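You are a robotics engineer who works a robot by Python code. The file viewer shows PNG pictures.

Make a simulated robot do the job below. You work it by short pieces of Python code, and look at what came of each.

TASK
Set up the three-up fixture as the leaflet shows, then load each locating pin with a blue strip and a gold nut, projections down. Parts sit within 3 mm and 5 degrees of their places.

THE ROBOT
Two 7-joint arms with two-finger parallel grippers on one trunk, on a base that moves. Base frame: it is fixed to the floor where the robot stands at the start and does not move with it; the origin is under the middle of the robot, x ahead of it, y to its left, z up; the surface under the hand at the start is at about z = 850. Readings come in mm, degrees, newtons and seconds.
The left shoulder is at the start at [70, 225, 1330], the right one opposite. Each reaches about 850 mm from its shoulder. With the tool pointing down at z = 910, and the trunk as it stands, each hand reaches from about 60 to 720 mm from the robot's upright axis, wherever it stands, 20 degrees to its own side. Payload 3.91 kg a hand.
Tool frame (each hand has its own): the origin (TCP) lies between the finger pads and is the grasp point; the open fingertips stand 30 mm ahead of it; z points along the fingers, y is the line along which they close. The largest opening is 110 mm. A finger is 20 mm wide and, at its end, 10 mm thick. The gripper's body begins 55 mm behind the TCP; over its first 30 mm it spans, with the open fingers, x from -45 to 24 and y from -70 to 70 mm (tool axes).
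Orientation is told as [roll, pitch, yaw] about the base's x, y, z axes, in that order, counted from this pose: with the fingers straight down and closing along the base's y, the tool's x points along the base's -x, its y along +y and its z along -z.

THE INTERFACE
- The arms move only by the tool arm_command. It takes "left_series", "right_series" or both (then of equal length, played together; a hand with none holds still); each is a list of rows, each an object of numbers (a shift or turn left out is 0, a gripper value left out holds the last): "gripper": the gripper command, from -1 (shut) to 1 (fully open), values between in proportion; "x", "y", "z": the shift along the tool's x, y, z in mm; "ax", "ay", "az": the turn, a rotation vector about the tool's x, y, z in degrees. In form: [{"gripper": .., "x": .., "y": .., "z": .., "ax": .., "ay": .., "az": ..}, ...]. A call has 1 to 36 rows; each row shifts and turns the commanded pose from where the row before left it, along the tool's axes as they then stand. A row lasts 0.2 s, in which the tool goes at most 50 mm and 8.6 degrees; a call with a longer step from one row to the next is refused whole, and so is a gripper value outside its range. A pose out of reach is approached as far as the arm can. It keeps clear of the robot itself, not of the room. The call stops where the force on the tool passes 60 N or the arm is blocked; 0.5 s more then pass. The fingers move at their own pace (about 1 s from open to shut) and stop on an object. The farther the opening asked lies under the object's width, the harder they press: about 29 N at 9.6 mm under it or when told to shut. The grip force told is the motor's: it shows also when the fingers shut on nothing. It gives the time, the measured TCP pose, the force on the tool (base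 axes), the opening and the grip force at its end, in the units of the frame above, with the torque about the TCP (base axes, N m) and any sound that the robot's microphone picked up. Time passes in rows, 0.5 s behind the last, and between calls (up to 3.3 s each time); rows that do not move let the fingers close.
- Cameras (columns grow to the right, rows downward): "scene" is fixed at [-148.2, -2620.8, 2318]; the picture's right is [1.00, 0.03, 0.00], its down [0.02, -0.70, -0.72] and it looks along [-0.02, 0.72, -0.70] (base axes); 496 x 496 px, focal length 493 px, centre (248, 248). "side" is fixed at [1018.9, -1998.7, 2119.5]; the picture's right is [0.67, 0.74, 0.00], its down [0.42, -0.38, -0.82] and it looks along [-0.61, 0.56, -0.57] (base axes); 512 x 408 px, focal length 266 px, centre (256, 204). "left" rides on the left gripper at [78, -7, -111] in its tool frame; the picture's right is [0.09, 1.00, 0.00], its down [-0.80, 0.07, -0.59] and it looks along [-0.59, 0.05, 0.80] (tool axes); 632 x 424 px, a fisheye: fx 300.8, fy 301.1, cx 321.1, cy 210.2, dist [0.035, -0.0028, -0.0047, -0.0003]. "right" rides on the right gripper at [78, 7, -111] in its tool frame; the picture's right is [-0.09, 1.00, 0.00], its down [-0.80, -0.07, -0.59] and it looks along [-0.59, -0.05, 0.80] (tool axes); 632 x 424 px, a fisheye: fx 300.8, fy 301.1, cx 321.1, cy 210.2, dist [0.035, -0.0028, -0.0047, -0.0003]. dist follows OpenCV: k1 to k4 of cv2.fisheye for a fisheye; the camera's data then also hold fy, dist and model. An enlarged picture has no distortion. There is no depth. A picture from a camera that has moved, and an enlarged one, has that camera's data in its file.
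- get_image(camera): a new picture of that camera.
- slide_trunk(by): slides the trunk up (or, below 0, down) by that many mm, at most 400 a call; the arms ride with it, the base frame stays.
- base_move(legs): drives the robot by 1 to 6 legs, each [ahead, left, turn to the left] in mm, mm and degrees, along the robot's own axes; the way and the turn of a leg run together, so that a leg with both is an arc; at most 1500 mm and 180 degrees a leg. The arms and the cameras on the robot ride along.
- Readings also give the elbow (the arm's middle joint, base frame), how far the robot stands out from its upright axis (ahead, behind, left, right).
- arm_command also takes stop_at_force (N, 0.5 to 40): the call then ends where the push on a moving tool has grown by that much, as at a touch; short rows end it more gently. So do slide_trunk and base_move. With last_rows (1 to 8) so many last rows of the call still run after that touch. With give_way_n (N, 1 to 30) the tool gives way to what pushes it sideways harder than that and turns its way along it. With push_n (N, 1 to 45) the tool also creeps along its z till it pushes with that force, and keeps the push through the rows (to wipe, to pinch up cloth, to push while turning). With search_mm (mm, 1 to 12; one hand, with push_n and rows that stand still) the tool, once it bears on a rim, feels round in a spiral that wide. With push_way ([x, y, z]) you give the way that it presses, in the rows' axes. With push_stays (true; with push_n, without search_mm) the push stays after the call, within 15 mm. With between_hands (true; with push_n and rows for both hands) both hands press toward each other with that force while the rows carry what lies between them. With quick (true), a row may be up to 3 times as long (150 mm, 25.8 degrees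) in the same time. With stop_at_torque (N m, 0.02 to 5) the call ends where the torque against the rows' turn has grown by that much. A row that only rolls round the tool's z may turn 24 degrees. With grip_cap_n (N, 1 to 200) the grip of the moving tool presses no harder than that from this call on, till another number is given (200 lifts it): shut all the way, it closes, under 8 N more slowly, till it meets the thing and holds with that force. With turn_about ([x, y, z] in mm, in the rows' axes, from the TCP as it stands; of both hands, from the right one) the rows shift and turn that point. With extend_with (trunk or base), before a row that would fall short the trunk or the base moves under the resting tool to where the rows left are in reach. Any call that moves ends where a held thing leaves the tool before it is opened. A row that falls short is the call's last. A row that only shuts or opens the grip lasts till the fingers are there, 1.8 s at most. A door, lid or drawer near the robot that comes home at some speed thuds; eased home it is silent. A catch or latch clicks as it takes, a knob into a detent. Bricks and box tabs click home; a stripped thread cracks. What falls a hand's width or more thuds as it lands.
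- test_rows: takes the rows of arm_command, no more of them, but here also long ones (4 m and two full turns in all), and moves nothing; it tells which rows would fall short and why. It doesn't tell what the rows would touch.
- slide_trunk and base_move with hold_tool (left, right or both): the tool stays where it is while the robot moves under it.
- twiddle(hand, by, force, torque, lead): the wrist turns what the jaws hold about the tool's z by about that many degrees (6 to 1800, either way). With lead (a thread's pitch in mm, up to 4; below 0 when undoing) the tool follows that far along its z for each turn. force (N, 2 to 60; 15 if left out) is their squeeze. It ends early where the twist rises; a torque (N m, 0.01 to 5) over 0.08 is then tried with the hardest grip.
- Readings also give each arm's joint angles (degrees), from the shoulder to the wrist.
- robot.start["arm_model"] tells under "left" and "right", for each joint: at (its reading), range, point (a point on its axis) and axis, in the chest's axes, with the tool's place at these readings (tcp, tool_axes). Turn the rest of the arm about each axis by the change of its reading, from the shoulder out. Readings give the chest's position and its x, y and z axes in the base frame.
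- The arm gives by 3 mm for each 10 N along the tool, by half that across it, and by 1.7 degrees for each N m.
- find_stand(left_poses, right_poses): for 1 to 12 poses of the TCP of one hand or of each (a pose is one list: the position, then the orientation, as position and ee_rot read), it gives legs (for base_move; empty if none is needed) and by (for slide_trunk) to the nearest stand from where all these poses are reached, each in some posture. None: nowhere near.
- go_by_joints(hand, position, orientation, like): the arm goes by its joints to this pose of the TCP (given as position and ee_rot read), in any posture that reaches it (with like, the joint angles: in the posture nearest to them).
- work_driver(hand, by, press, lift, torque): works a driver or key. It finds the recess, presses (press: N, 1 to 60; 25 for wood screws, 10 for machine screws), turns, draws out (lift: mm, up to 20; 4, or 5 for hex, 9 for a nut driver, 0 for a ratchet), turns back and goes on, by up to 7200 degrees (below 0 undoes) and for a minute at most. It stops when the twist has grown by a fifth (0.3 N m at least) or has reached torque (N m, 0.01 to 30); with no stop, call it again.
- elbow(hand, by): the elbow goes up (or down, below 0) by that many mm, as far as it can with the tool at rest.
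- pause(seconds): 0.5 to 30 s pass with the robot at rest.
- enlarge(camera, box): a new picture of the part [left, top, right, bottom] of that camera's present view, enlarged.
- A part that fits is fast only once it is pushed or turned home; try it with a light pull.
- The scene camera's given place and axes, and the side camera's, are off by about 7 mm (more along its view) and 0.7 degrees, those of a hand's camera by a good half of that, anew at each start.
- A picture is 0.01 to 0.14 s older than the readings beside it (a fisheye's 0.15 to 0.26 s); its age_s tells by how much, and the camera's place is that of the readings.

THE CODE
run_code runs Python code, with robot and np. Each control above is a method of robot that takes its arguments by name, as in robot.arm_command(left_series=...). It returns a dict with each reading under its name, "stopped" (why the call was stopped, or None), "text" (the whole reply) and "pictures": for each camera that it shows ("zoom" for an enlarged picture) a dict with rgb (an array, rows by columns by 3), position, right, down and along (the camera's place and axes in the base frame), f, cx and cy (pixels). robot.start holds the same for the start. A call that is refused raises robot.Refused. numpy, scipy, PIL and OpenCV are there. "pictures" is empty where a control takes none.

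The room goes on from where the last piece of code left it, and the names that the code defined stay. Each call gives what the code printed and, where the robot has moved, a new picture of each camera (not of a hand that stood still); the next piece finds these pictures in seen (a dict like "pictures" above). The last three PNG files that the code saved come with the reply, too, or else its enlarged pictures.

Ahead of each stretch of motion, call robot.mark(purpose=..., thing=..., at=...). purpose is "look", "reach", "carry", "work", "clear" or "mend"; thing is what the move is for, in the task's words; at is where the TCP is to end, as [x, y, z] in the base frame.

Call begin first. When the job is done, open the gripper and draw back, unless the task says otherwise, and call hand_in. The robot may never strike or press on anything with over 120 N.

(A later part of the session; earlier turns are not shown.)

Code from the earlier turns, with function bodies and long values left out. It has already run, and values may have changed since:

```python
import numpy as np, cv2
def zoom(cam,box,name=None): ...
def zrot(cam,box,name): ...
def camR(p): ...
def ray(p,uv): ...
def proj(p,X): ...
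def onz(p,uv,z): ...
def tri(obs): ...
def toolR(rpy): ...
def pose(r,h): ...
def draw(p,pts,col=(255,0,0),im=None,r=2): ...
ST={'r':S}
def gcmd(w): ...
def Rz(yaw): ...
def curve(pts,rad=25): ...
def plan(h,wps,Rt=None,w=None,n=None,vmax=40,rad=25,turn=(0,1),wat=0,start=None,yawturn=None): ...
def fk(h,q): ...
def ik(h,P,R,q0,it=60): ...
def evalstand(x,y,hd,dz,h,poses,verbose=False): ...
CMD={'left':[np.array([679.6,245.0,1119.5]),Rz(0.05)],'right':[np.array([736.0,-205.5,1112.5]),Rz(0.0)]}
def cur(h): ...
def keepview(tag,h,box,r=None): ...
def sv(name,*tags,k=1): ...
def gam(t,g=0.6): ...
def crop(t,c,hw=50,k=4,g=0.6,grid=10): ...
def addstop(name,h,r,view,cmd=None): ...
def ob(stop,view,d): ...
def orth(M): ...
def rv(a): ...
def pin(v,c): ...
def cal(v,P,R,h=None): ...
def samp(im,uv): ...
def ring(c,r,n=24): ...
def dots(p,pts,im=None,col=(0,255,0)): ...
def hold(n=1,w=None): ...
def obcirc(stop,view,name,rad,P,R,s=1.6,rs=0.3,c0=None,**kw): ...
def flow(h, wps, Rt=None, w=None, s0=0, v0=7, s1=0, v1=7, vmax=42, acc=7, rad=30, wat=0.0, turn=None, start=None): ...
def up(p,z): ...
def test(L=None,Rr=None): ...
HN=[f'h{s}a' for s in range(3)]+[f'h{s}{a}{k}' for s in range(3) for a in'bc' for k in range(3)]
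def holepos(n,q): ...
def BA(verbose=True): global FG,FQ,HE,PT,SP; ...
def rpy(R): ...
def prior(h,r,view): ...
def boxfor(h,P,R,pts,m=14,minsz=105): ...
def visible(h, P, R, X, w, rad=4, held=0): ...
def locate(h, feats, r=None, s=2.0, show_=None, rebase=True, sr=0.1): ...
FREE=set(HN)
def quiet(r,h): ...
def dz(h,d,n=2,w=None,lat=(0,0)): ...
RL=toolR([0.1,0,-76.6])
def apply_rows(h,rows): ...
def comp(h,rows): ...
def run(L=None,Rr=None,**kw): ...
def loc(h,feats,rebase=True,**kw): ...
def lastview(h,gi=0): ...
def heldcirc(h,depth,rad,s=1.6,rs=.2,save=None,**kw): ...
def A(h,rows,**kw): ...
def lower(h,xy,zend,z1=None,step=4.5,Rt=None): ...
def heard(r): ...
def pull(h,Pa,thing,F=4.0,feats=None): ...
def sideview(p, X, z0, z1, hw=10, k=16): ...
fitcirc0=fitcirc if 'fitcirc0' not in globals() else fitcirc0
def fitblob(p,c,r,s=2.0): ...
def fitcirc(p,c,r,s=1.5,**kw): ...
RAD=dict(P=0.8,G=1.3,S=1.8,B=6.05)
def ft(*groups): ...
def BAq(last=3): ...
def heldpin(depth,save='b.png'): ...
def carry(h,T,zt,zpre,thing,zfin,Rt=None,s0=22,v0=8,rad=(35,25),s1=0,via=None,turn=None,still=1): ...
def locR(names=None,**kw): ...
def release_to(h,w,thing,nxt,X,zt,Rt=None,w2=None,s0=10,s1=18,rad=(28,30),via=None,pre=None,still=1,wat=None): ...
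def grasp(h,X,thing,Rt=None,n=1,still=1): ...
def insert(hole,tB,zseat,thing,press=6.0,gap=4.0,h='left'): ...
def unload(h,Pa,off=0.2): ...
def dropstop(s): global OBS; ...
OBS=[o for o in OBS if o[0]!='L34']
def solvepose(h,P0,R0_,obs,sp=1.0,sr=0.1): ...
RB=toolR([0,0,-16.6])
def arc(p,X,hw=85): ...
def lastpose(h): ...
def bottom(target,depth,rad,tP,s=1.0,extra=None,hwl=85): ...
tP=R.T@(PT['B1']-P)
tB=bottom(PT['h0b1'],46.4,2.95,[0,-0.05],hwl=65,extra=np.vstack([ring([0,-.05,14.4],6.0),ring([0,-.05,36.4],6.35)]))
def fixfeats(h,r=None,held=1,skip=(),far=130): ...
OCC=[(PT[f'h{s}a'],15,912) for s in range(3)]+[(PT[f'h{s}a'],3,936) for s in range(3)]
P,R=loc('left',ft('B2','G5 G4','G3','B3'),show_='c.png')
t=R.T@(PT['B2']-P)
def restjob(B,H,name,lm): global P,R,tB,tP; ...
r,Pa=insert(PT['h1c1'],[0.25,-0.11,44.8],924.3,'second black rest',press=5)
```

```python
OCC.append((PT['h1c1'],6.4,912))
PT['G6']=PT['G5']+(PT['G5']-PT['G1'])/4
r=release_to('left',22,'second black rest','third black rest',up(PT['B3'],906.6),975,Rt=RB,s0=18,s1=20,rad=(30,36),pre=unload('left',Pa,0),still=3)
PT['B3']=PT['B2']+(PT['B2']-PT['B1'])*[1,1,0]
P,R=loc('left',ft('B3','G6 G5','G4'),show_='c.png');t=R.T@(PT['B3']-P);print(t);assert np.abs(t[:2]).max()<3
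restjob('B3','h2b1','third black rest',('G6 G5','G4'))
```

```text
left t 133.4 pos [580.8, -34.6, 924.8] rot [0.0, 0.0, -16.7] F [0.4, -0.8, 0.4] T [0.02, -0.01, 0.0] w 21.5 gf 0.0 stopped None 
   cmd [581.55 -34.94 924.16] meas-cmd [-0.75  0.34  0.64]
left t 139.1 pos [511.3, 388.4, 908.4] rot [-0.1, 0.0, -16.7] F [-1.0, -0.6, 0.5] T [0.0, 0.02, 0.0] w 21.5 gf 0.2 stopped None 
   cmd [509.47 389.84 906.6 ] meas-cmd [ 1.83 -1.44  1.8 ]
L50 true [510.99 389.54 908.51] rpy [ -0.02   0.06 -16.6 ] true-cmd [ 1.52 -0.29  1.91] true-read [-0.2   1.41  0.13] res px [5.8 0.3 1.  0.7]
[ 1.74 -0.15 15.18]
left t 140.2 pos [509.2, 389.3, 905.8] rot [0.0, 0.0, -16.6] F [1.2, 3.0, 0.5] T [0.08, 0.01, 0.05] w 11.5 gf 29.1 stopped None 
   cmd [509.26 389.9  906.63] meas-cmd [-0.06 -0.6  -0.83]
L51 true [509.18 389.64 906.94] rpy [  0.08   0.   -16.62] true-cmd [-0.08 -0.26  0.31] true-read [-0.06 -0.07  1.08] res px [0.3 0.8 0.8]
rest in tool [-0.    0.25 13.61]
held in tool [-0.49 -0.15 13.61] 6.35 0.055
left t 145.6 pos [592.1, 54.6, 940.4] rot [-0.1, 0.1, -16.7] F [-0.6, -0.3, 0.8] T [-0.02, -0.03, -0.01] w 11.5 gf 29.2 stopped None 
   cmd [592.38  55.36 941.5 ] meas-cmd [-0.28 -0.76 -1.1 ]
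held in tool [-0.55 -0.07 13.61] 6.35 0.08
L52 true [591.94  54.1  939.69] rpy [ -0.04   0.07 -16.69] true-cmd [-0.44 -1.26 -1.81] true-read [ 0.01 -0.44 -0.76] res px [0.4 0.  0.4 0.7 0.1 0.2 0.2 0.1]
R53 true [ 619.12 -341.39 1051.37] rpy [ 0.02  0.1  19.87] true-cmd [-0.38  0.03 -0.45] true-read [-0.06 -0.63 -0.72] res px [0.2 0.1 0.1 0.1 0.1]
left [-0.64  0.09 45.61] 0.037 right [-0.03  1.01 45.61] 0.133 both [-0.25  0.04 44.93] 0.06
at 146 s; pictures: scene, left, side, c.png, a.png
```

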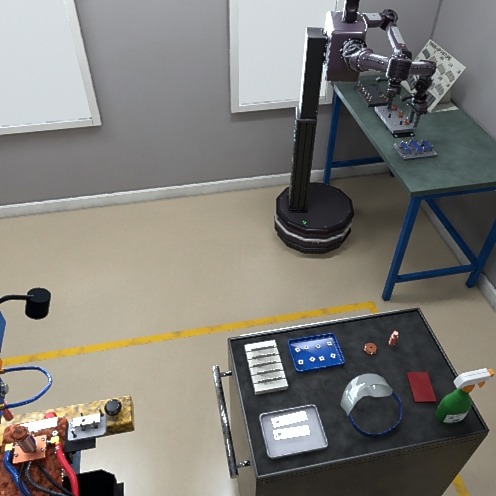

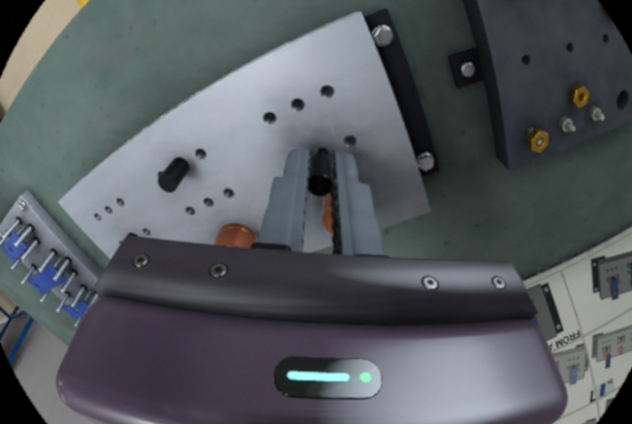

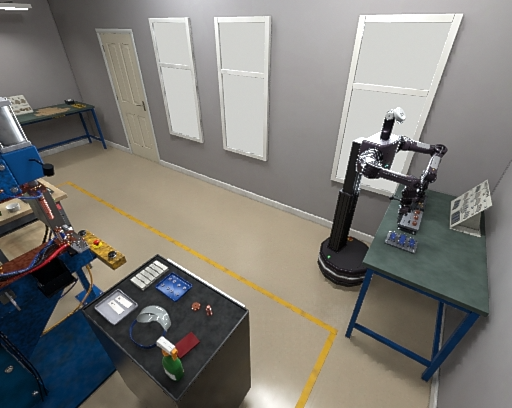

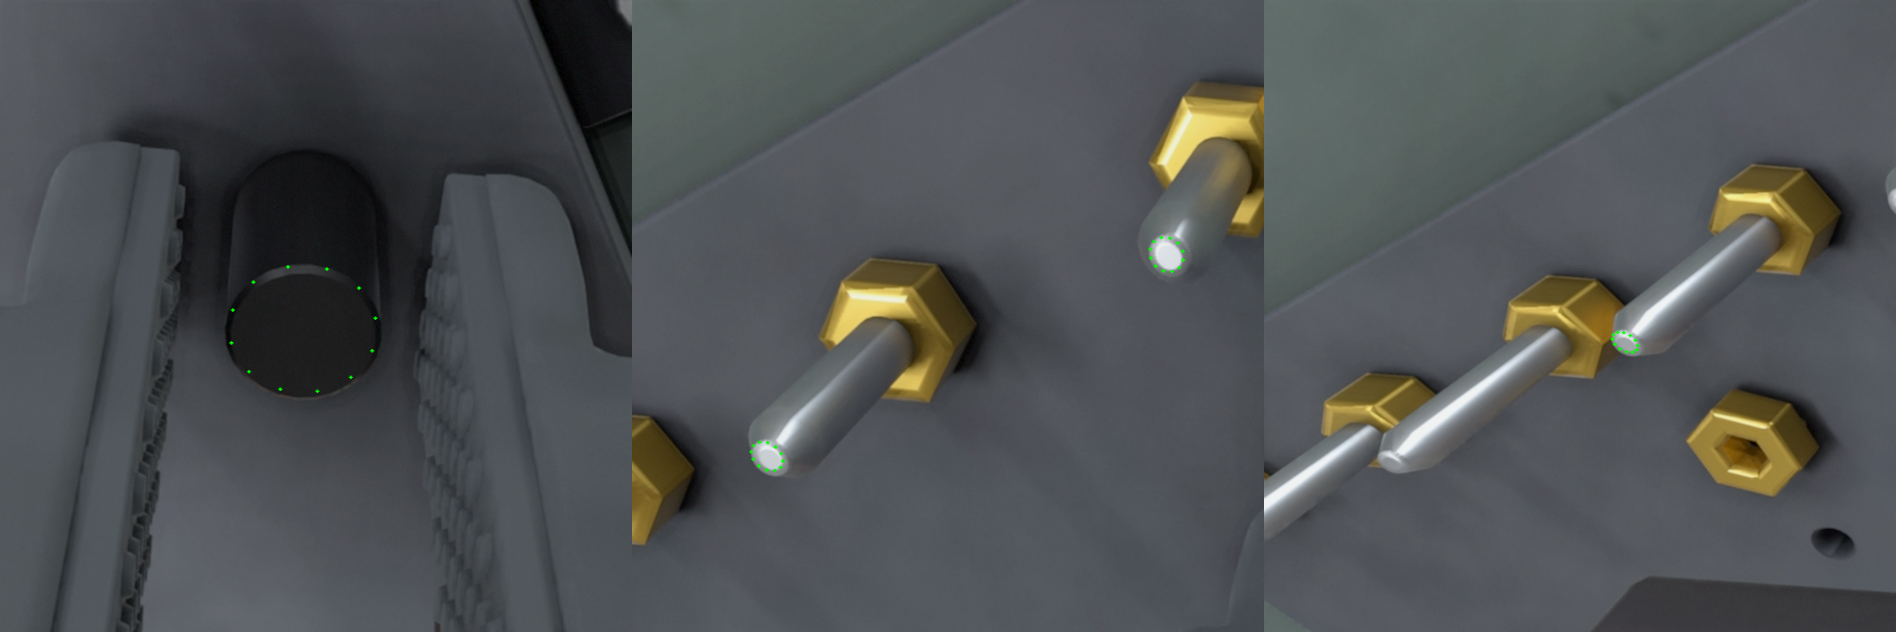

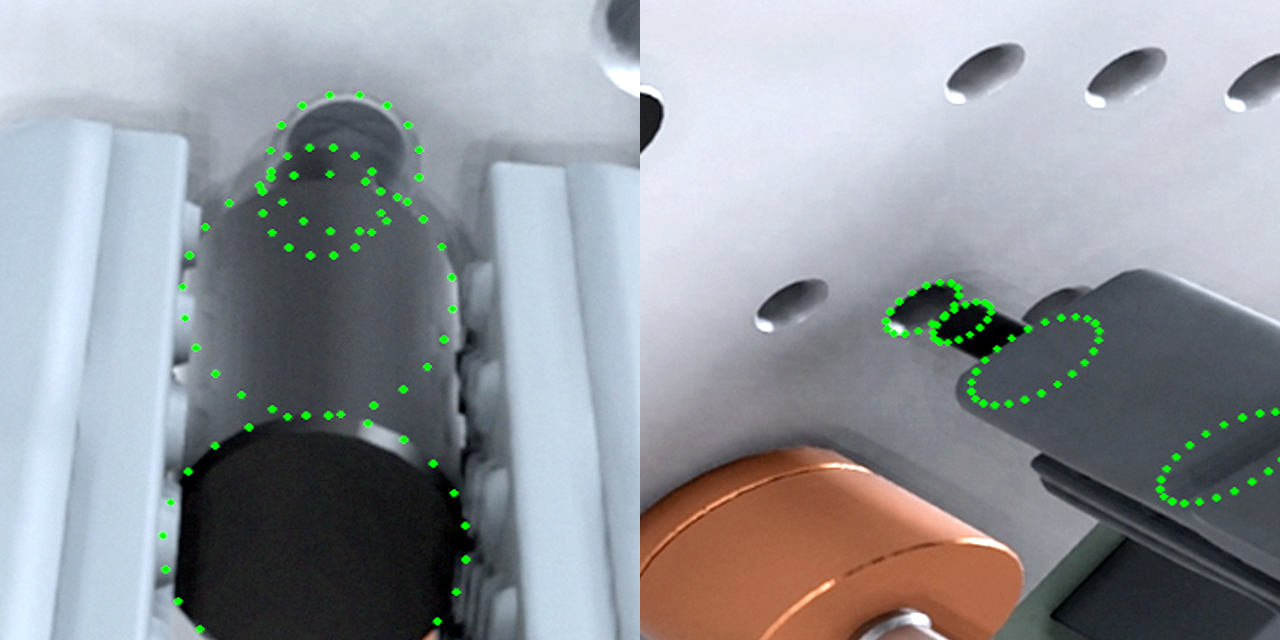

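```python
FREE.discard('h2b1')
r,Pa=insert(PT['h2b1'],[-0.22,-0.05,44.9],924.4,'third black rest',press=5)
assert Pa is not None and abs(Pa[2]-924.4)<0.8
OCC.append((PT['h2b1'],6.4,912))
def gpose(n,xo): return up(PT[n],915.5)-RL@np.array([xo,0,0])
r=release_to('left',22,'third black rest','first guide pin',gpose('G1',3),975,w2=18,s0=18,s1=26,rad=(26,30),pre=unload('left',Pa,0),still=3)
P,R=loc('left',ft('G1 G2','G3','S1'),show_='c.png');t=R.T@(PT['G1']-P);print(t)
keepview('hl','left',(268,125,373,230));keepview('hr','right',[470,130,620,225]);sv('a.png',gam('hl'),gam('hr'))
```

```text
left t 147.0 pos [591.8, 55.1, 930.0] rot [-0.3, 0.0, -16.8] F [0.7, -2.5, -0.2] T [-0.13, 0.01, -0.01] w 11.5 gf 29.1 stopped None 
   cmd [592.61  55.18 928.4 ] meas-cmd [-0.81 -0.08  1.6 ]
left t 148.1 pos [592.4, 55.5, 925.0] rot [0.0, -0.3, -16.6] F [0.6, -0.7, 12.3] T [-0.01, 0.02, 0.01] w 11.5 gf 28.2 stopped None 
   cmd [592.61  55.18 919.4 ] meas-cmd [-0.21  0.32  5.6 ]
L54 true [592.27  55.48 924.33] rpy [  0.06  -0.29 -16.6 ] true-cmd [-0.34  0.3   4.93] true-read [-0.23 -0.08 -0.51] res px [0.5 0.3 0.3 0.2 0.2 0.1]
left t 149.7 pos [591.0, 56.2, 925.1] rot [-0.1, -0.1, -16.6] F [-1.0, -0.2, 0.3] T [-0.01, 0.01, 0.0] w 21.3 gf 0.1 stopped None 
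   cmd [592.61  55.18 924.33] meas-cmd [-1.61  1.02  0.77]
left t 153.8 pos [508.5, 182.7, 915.6] rot [0.2, -0.2, -76.7] F [-0.4, -0.1, -0.3] T [-0.01, -0.01, -0.02] w 17.9 gf 0.1 stopped None 
   cmd [507.41 180.8  915.5 ] meas-cmd [1.09 1.9  0.1 ]
L55 true [507.41 182.9  919.6 ] rpy [  0.41  -0.2  -76.62] true-cmd [0.  2.1 4.1] true-read [-0.27  0.36  3.95] res px [0.5 9.2 0.3 1.4]
[ 0.99 -0.56 10.3 ]
at 154 s; pictures: scene, left, side, c.png, a.png
```

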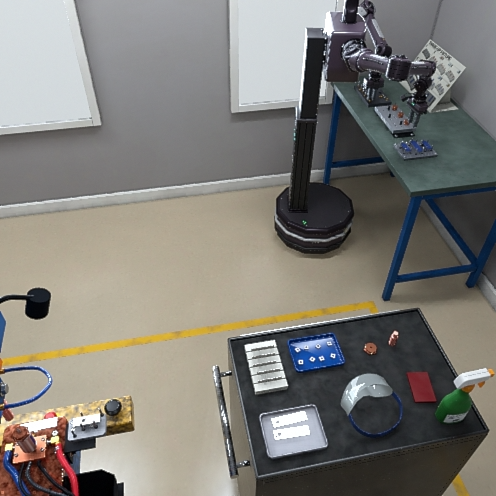

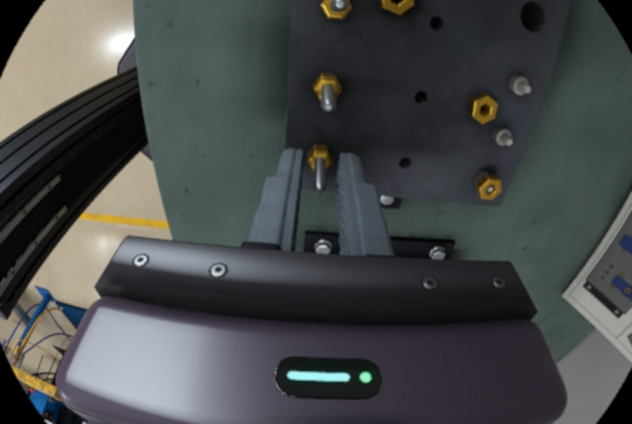

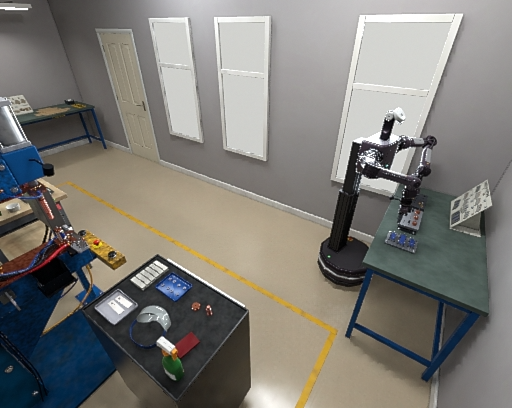

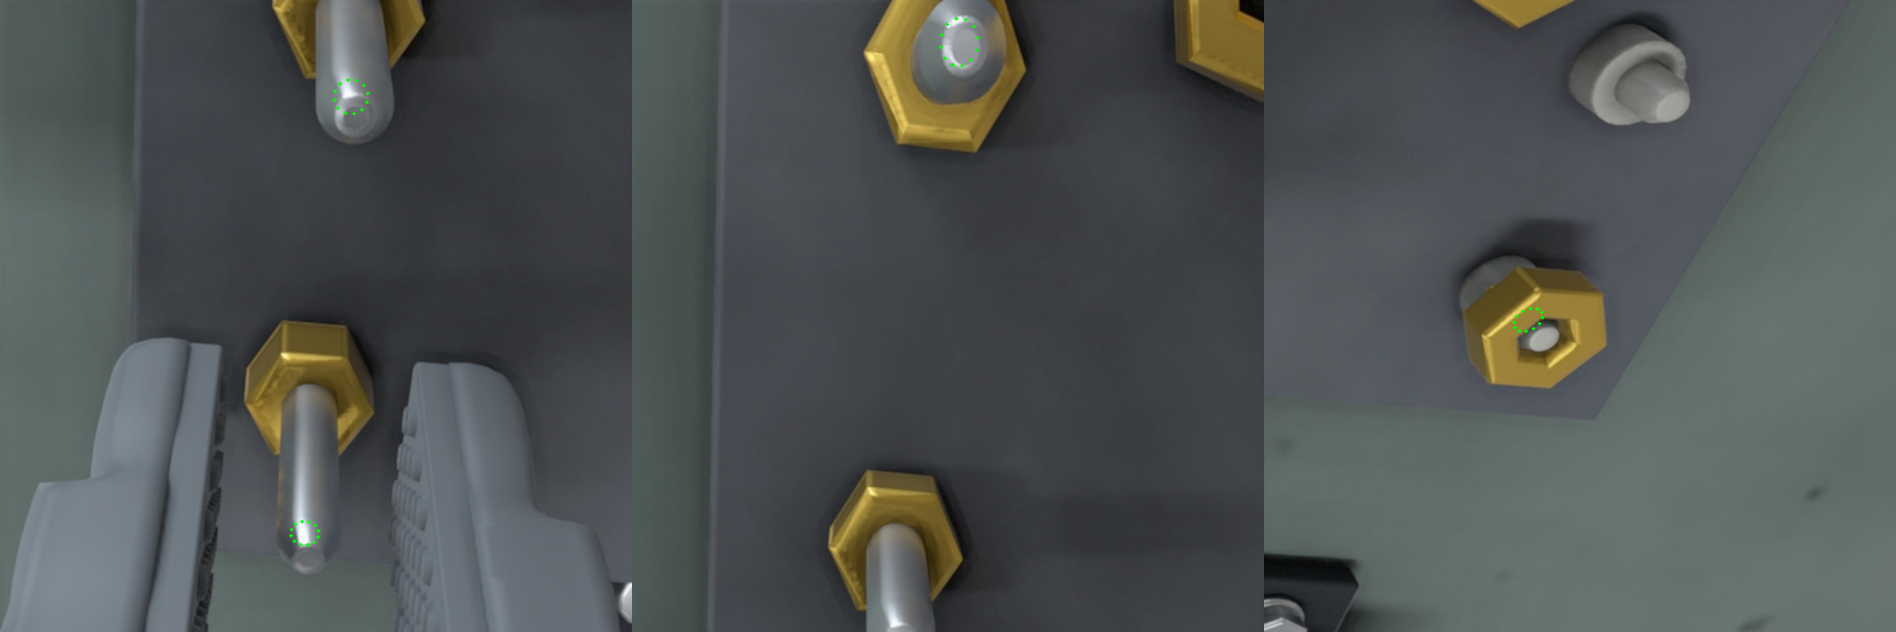

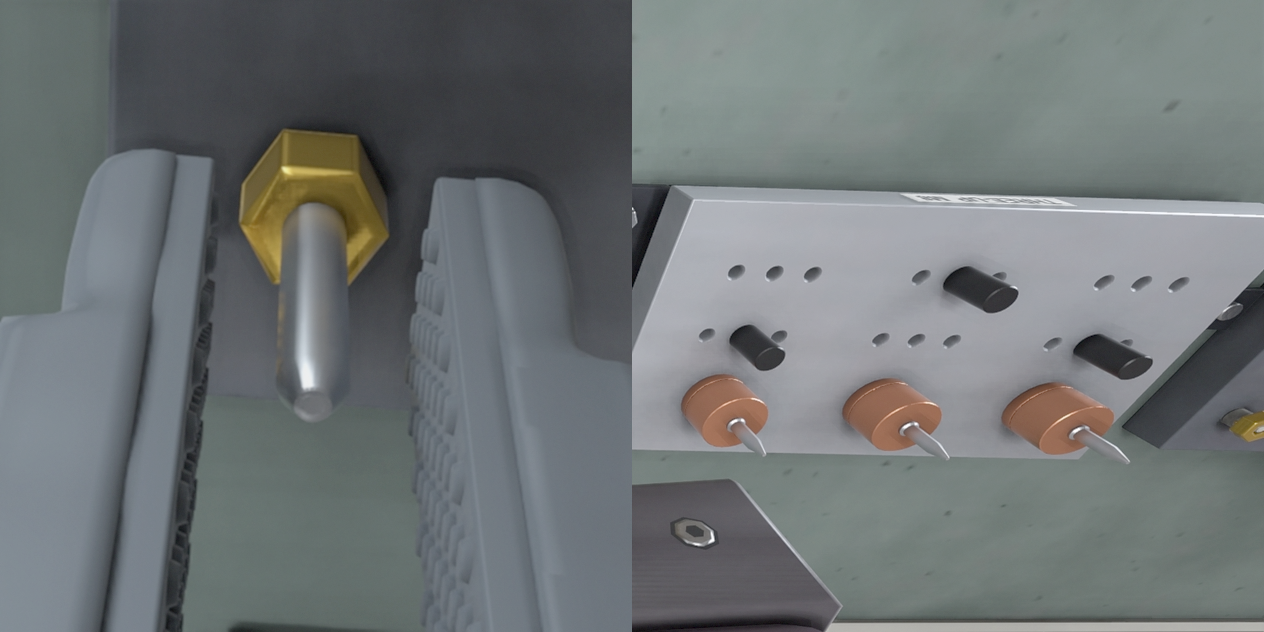

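```python
OBS=[o for o in OBS if o[0]!='L55']
man=[('L55_0','G1',(307,559)),('L55_0','G2',(354,122)),('L55_1','G3',(331,46)),('L55_2','S1',(276,338)),('L55_2','S2',(408,104))]
for v,n,uv in man: ob('L55',v,{n:uv})
Pp,Rp=prior('left',ST['r'],'L55_0');P,R,e=solvepose('left',Pp,Rp,[(v,PT[n],np.array(uv)) for v,n,uv in man]);SP['L55']=(P,R);CMD['left'][0]=P.copy()
print(P,rpy(R),e,'G1 in tool',R.T@(PT['G1']-P))
keepview('t','left',(385,0,560,180));p=cal('t',P,R);pts=[]
for n,ra in(('P1',3.3),('P2',3.3),('P3',3.3),('E1',8.3)):
    c,r_,e=fitcirc0(p,up(PT[n],871.4),ra,s=1,rs=.6);print(n,c-PT[n],r_,e);pts.append(ring(c,r_,12))
sv('a.png',dots(p,np.vstack(pts)))
```

```text
[507.17 183.21 915.85] [  0.41  -0.19 -76.65] [1.3  5.32 0.61 2.01 2.24] G1 in tool [ 0.62 -0.37  6.55]
P1 [ -0.17   0.33 -23.98] 2.9764701859540237 0.11926134724527004
P2 [ -0.2    0.08 -24.19] 2.985721213472689 0.0720479337420295
P3 [ -0.08  -0.14 -24.41] 3.032675926823173 0.0489706652865791
E1 [  0.13   0.07 -22.04] 8.31323537343158 0.06050840051629472
at 154 s; pictures: a.png
```

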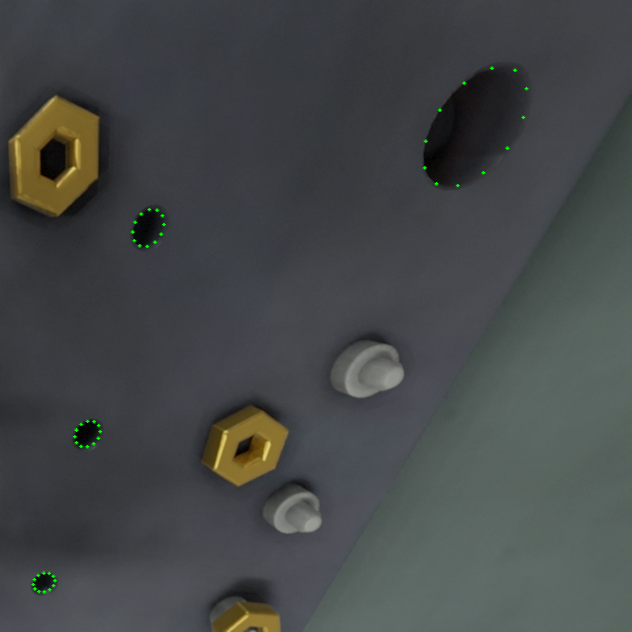

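```python
U=np.array([np.cos(np.radians(13.25)),np.sin(np.radians(13.25)),0]);W=np.array([-U[1],U[0],0])
base=np.mean([PT[n]-i*40*W for i,n in enumerate(['P1','P2','P3','B1','B2'])],0)
for i in range(6): PT[f'o{i+1}']=up(base+40*i*W,871.4);PT[f'g{i+1}']=up(PT[f'G{i+1}'],871.4)
for i in range(3): PT[f'e{i+1}']=up(PT['E1']+50*i*W,871.4)
RAD.update(o=3.0,e=8.3,g=3.0)
print([ (PT[f'o{i+1}']-PT[n])[:2].round(2) for i,n in enumerate(['P1','P2','P3','B1','B2','B3'])])
def rackfeats(r=None):
    r=ST['r'] if r is None else r;P,R=pose(r,'left');ok=lambda n:visible('left',P,R,PT[n],r['left_gripper_width'],RAD[n[0]],0)
    a=[n for n in(f'o{i}' for i in range(1,7)) if ok(n)];b=[n for n in('e1','e2','e3') if ok(n)];c=[n for n in GONE if ok(n)]
    return ft(*[' '.join(g) for g in(a,b,c) if g])
GONE=[]
def guidejob(Gn,H,xo,name):
    global P,R,tP,tB,r
    r=grasp('left',gpose(Gn,xo),name,n=2)
    P,R=loc('left',rackfeats());tP=R.T@(PT[Gn]-P);print('guide in tool',tP);assert 3.5<r['left_gripper_width']<6.5
    keepview('held0','left',[268,125,373,230])
    r=carry('left',PT[H]-RL@up(tP,0),984,889.56+tP[2]+48+5.5,name,933.7,s0=14,rad=(42,26),still=4)
    GONE.append('g'+Gn[1])
    P,R=loc('left',fixfeats('left',held=0,skip=[H]))
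    keepview('held','left',[268,125,373,230]);sv('b.png',gam('held0'),gam('held'))
    tB=bottom(PT[H],tP[2]+48,2.95,tP,hwl=60,extra=np.vstack([ring(tP,1.3,8)]))
RVIS=['h0c0','h0c1','h0c2','h1c0','h2c0']
guidejob('G1','h0b0',3,'first guide pin')
```

```text
[array([-0.15,  0.  ]), array([-0.16, -0.03]), array([-0.1 , -0.09]), array([0.18, 0.08]), array([0.23, 0.04]), array([0.29, 0.  ])]
left t 155.1 pos [507.0, 179.2, 915.9] rot [0.2, -0.2, -76.6] F [0.9, -0.1, -0.1] T [0.03, -0.01, -0.03] w 4.5 gf 28.8 stopped None 
   cmd [507.41 180.8  915.5 ] meas-cmd [-0.41 -1.6   0.4 ]
L56 true [507.17 179.93 915.67] rpy [  0.25  -0.16 -76.59] true-cmd [-0.24 -0.87  0.17] true-read [-0.25  0.76  0.19] res px [0.1 0.2 0.2]
guide in tool [3.81 0.41 6.36]
left t 159.8 pos [636.4, -131.8, 948.0] rot [0.1, -0.2, -76.7] F [0.5, -0.2, -0.6] T [0.0, 0.03, -0.02] w 4.5 gf 29.2 stopped None 
   cmd [ 636.48 -131.13  949.42] meas-cmd [-0.08 -0.67 -1.42]
L57 true [ 635.96 -130.85  947.56] rpy [  0.19  -0.12 -76.6 ] true-cmd [-0.53  0.28 -1.86] true-read [-0.52  0.51 -0.38] res px [0.4 0.3 0.2 0.2]
R58 true [ 618.93 -341.8  1051.47] rpy [ 0.01  0.1  19.82] true-cmd [-0.19 -0.41  0.1 ] true-read [-0.62  0.35 -0.47] res px [0.1 0.3 0.1 0.2 0.5]
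left [ 3.84 -0.03 54.36] 0.003 right [ 4.16  0.19 54.36] 0.094 both [ 3.95 -0.   54.07] 0.04
at 160 s; pictures: scene, left, side, b.png, a.png
```

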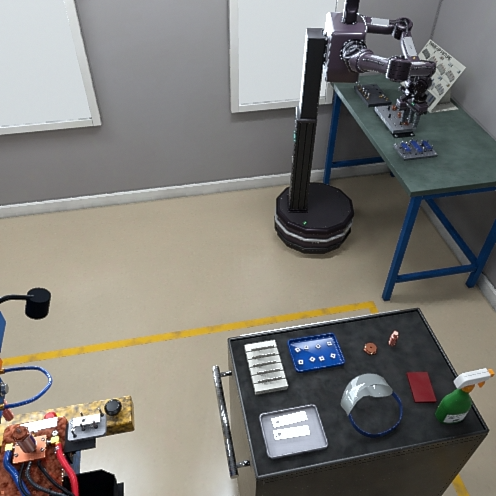

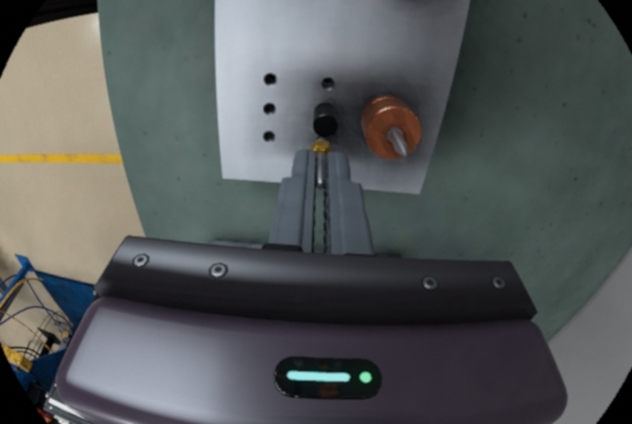

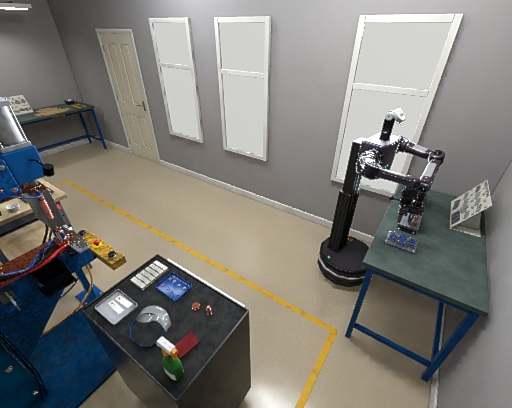

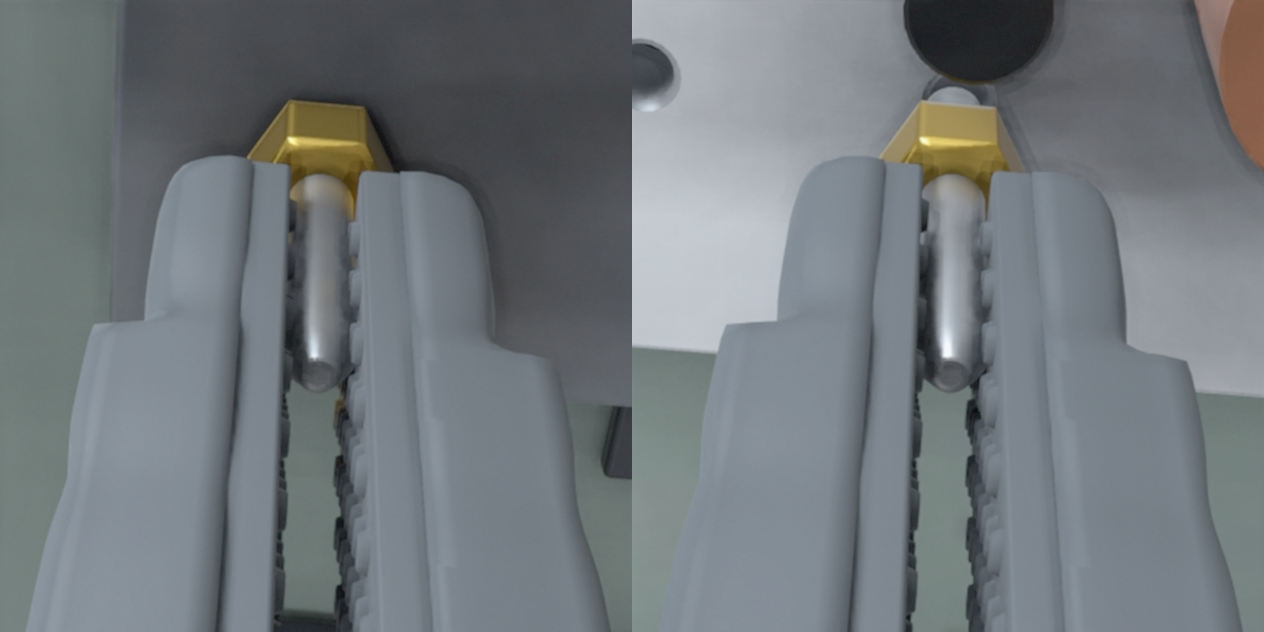

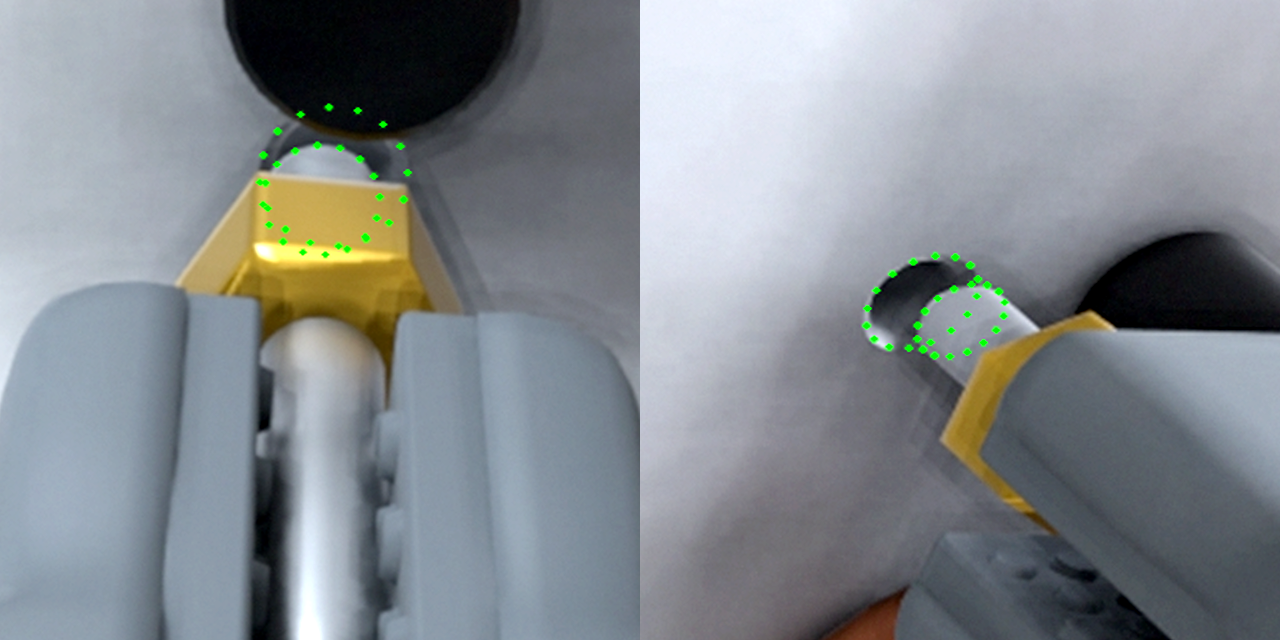

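```python
def seatguide(H,name,tB,press=6.5):
    global r,Pa
    FREE.discard(H);zs=889.56+tB[2]-10
    r,Pa=insert(PT[H],tB,zs,name,press=press);OCC.extend([(PT[H],7,899),(PT[H],3,928)])
    if Pa is None: print('STOPPED EARLY');return False
    print('above the expected seat by',round(Pa[2]-zs,2))
    if heard(r): r,Pb=pull('left',Pa,name,F=4,feats=fixfeats('left',held=0))
    return True
seatguide('h0b0','first guide pin',tB)
keepview('hl','left',(268,105,373,210));keepview('hr','right',[470,140,530,200]);sv('a.png',gam('hl'),gam('hr'))
```

```text
left t 161.2 pos [636.1, -133.3, 937.4] rot [0.3, 0.1, -76.6] F [-0.6, 1.9, -0.4] T [0.04, 0.02, 0.0] w 4.5 gf 28.6 stopped None 
   cmd [ 636.91 -131.17  937.63] meas-cmd [-0.81 -2.13 -0.23]
left t 162.4 pos [636.7, -132.0, 932.5] rot [0.2, 0.0, -76.7] F [-0.4, 1.8, 12.6] T [0.13, 0.09, 0.03] w 4.5 gf 29.4 stopped None 
   cmd [ 636.91 -131.17  927.13] meas-cmd [-0.21 -0.83  5.37]
L59 true [ 636.85 -131.51  933.  ] rpy [  0.2    0.04 -76.62] true-cmd [-0.06 -0.34  5.87] true-read [-0.09  0.35  0.16] res px [0.5 0.4 0.1 0.2]
above the expected seat by -0.63
at 162 s; pictures: scene, left, side, a.png
```

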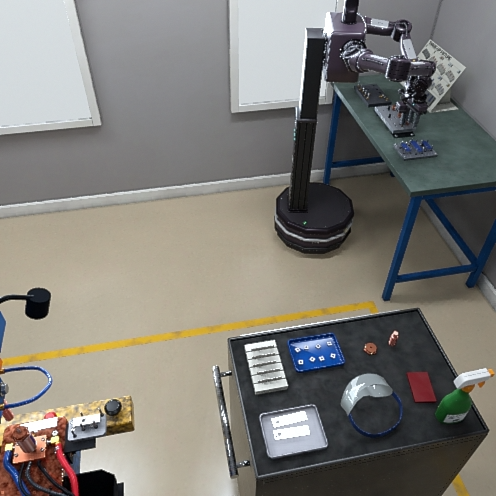

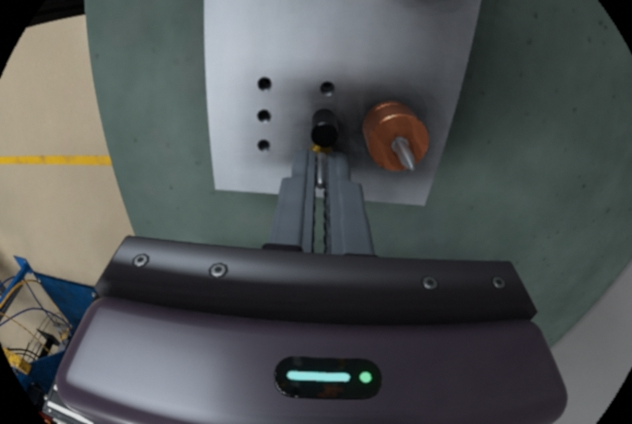

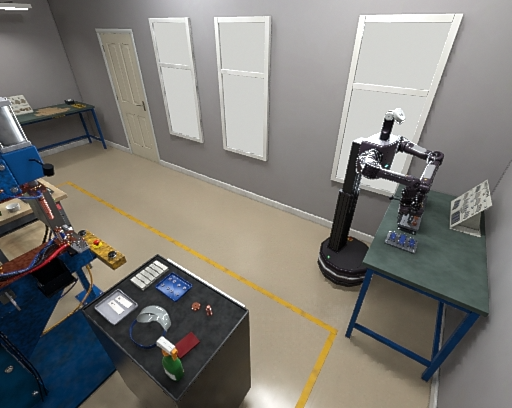

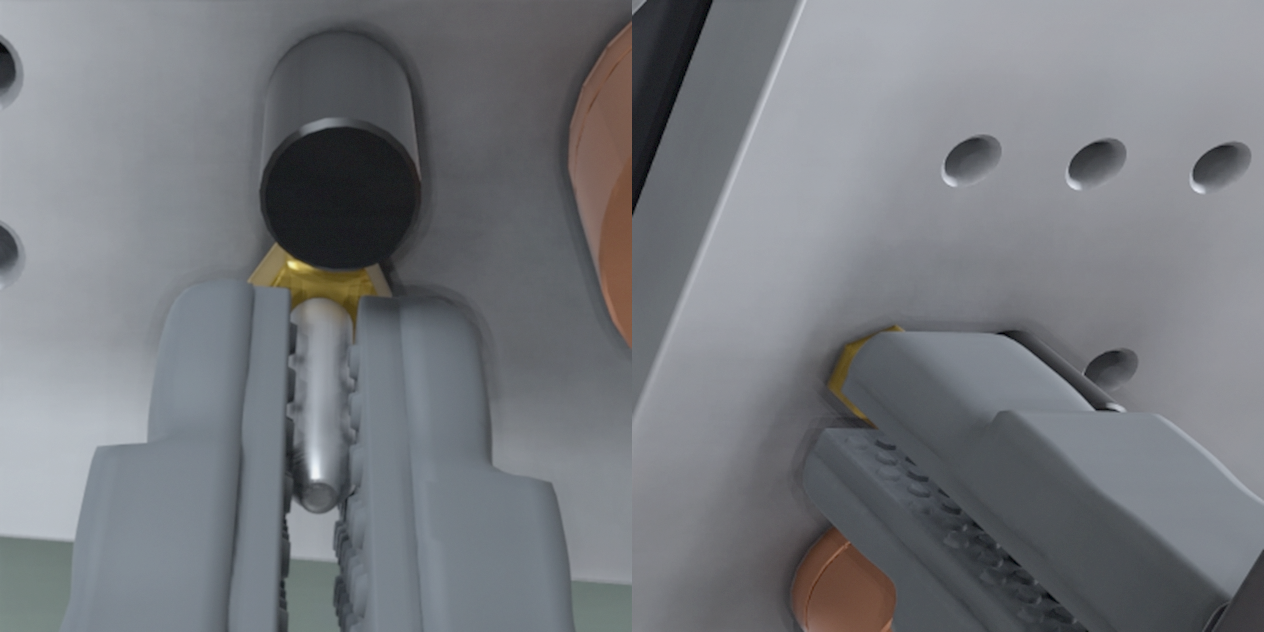

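```python
def nextguide(prev,Gn,H,xo,name):
    global P,R,r
    r=release_to('left',16,prev,name,gpose(Gn,xo),982,s0=27,s1=26,rad=(20,36),pre=unload('left',Pa,0),still=3)
    P,R=loc('left',rackfeats(),s=2.6);t=R.T@(PT[Gn]-P);print(Gn,'in tool',t)
    keepview('t','left',(268,125,373,230));sv('c.png',dots(cal('t',P,R),ring(PT[Gn],1.3,8)))
    assert abs(t[1])<3 and abs(t[0]-xo)<3.5
    guidejob(Gn,H,xo,name)
nextguide('first guide pin','G2','h0b2',-3,'second guide pin')
```

```text
left t 163.9 pos [636.1, -133.3, 933.8] rot [0.0, 0.2, -76.5] F [-0.5, -0.1, -0.4] T [0.02, -0.03, -0.01] w 15.6 gf 0.0 stopped None 
   cmd [ 636.91 -131.17  933.  ] meas-cmd [-0.81 -2.13  0.8 ]
left t 168.9 pos [497.0, 225.4, 918.1] rot [0.0, 0.2, -76.5] F [0.7, -0.1, 0.1] T [-0.03, -0.02, 0.01] w 15.6 gf 0.0 stopped None 
   cmd [496.88 225.55 915.5 ] meas-cmd [ 0.12 -0.15  2.6 ]
L60 true [496.85 225.93 917.3 ] rpy [ -0.01   0.18 -76.61] true-cmd [-0.03  0.38  1.8 ] true-read [-0.44  0.68 -0.13] res px [0.2 0.2 0.5 0.5 0.1]
G2 in tool [-3.4  -0.05  7.78]
left t 170.4 pos [498.3, 225.7, 914.3] rot [0.0, 0.2, -76.5] F [-1.2, -0.5, -0.2] T [0.0, 0.01, 0.01] w 4.6 gf 29.2 stopped None 
   cmd [496.88 225.55 915.5 ] meas-cmd [ 1.42  0.15 -1.2 ]
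L61 true [497.47 224.95 914.72] rpy [  0.02   0.2  -76.52] true-cmd [ 0.59 -0.6  -0.78] true-read [-0.38 -0.56  0.46] res px [0.3 0.3 0.2 0.7 0.5]
guide in tool [-2.29 -0.44  5.21]
left t 175.1 pos [627.9, -91.4, 946.1] rot [0.2, -0.1, -76.5] F [0.0, -0.1, 0.0] T [0.0, -0.03, 0.0] w 4.6 gf 28.6 stopped None 
   cmd [627.82 -90.92 948.27] meas-cmd [ 0.08 -0.48 -2.17]
L62 true [627.27 -91.71 946.26] rpy [  0.25  -0.08 -76.52] true-cmd [-0.55 -0.79 -2.01] true-read [-0.84 -0.01  0.18] res px [0.7 0.5 0.2 0.3 0.3]
R63 true [ 619.09 -341.63 1050.67] rpy [ 0.1   0.07 19.82] true-cmd [ 0.16  0.17 -0.8 ] true-read [ 0.01  0.31 -0.02] res px [0.1 0.1 0.1 0.2 0.3]
left [-2.51 -0.06 53.21] 0.012 right [-2.79 -0.13 53.21] 0.132 both [-2.61 -0.04 53.41] 0.01
at 175 s; pictures: scene, left, side, c.png, b.png, a.png
```

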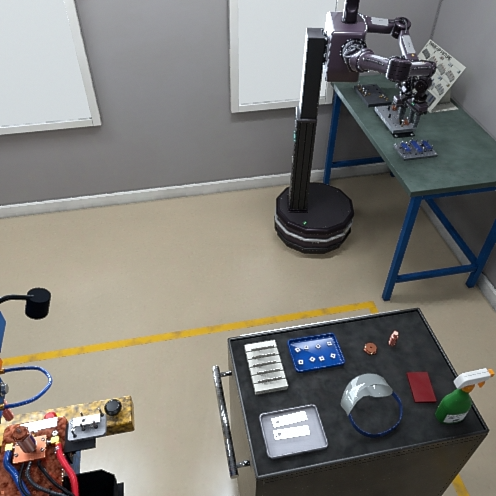

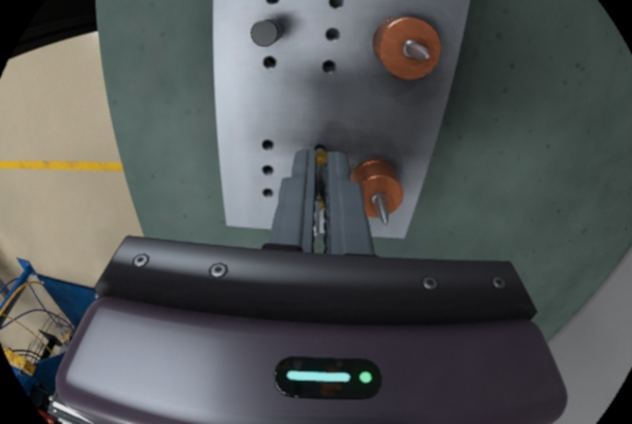

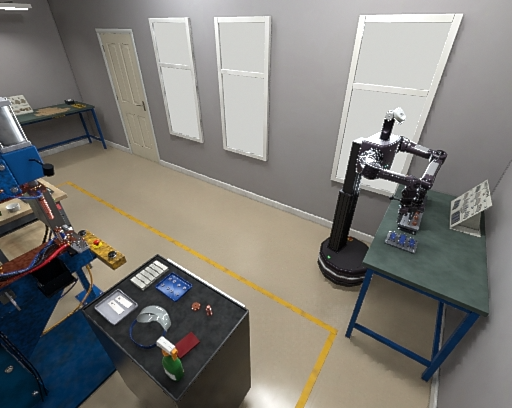

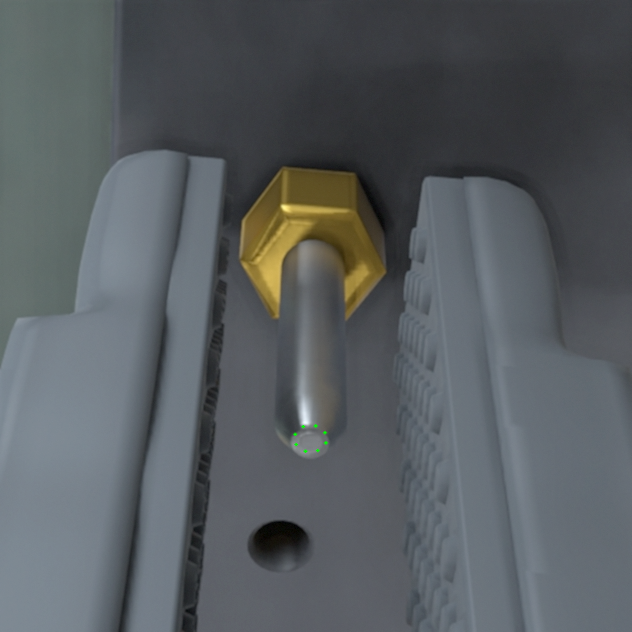

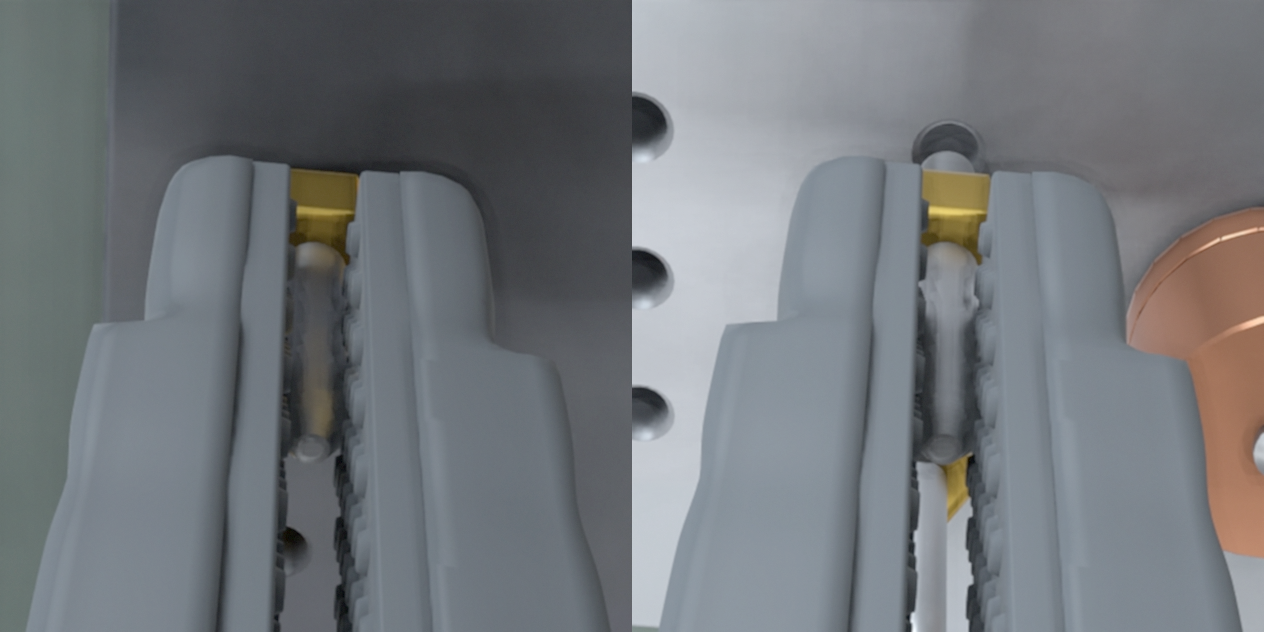

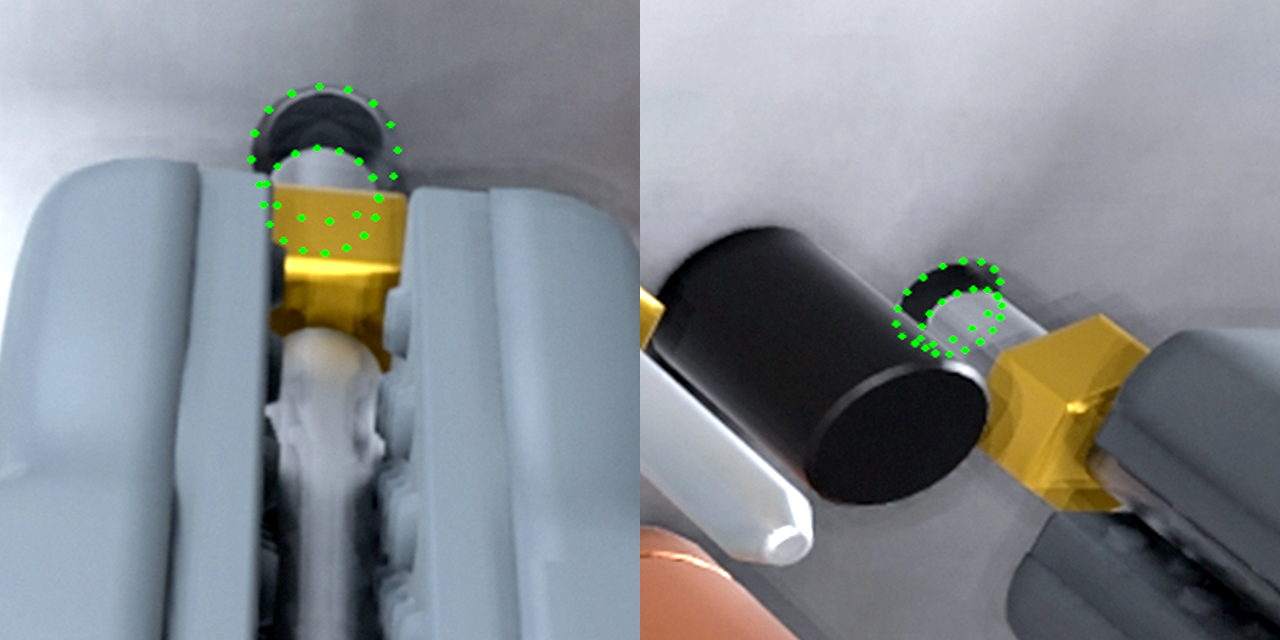

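```python
ok=seatguide('h0b2','second guide pin',tB,press=5.5)
assert ok and abs(Pa[2]-(889.56+tB[2]-10))<1.2
RVIS=['h0c0','h0c1','h0c2']
nextguide('second guide pin','G3','h1c0',3,'third guide pin')
```

```text
left t 176.4 pos [628.0, -90.7, 938.3] rot [0.1, -0.2, -76.5] F [-1.9, -2.2, 0.7] T [-0.14, 0.06, 0.01] w 4.6 gf 28.7 stopped None 
   cmd [627.35 -90.7  936.97] meas-cmd [ 0.65 -0.    1.33]
left t 177.5 pos [627.6, -90.7, 933.0] rot [0.2, 0.0, -76.7] F [0.3, 1.8, 10.6] T [0.05, 0.07, 0.01] w 4.6 gf 29.1 stopped None 
   cmd [627.35 -90.7  927.47] meas-cmd [ 0.25 -0.    5.53]
L64 true [627.36 -90.76 932.11] rpy [  0.29  -0.02 -76.57] true-cmd [ 0.01 -0.06  4.65] true-read [ 0.66 -0.47 -0.37] res px [0.4 0.3 0.1 0.3 0.4]
above the expected seat by -0.85
left t 178.8 pos [627.0, -89.9, 933.1] rot [-0.1, -0.2, -76.5] F [-0.4, -0.3, -0.4] T [0.04, 0.0, 0.0] w 15.9 gf 0.1 stopped None 
   cmd [627.35 -90.7  932.11] meas-cmd [-0.35  0.8   0.99]
left t 184.3 pos [490.8, 258.8, 917.6] rot [-0.1, -0.3, -76.6] F [-0.1, -0.1, 0.4] T [-0.01, -0.02, -0.03] w 15.9 gf 0.0 stopped None 
   cmd [489.12 258.62 915.5 ] meas-cmd [1.68 0.18 2.1 ]
L65 true [489.89 259.26 918.19] rpy [ -0.01  -0.23 -76.62] true-cmd [0.77 0.64 2.69] true-read [0.07 0.34 0.08] res px [0.1 0.3 0.5 0.4 0.3 0.1]
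G3 in tool [ 2.59 -0.9   8.61]
left t 185.7 pos [489.4, 258.3, 914.1] rot [-0.1, -0.3, -76.5] F [0.2, 0.3, -0.5] T [-0.01, 0.0, 0.04] w 4.6 gf 28.9 stopped None 
   cmd [489.12 258.62 915.5 ] meas-cmd [ 0.28 -0.32 -1.4 ]
L66 true [489.18 258.36 914.5 ] rpy [  0.    -0.24 -76.6 ] true-cmd [ 0.07 -0.27 -1.  ] true-read [-0.34 -0.35  0.13] res px [0.9 0.4 0.  0.7 0.6 0.1]
guide in tool [ 3.29 -0.    4.92]
left t 191.0 pos [586.6, -55.2, 947.7] rot [-0.1, -0.2, -76.5] F [-0.6, 0.6, 0.0] T [-0.01, -0.04, 0.01] w 4.6 gf 28.8 stopped None 
   cmd [586.08 -55.22 947.98] meas-cmd [ 0.52  0.02 -0.28]
L67 true [586.56 -55.87 948.53] rpy [ -0.01  -0.13 -76.48] true-cmd [ 0.48 -0.65  0.55] true-read [-0.28 -0.7   0.64] res px [0.5 0.  0.3 0.1]
R68 true [ 619.16 -341.96 1051.21] rpy [ 0.1   0.1  19.84] true-cmd [ 0.07 -0.33  0.54] true-read [-0.66 -0.32 -0.43] res px [0.  0.1 0.1]
left [ 3.45 -0.06 52.92] 0.012 right [ 3.45 -0.13 52.92] 0.083 both [ 3.46 -0.09 52.93] 0.03
at 191 s; pictures: scene, left, side, c.png, b.png, a.png
```

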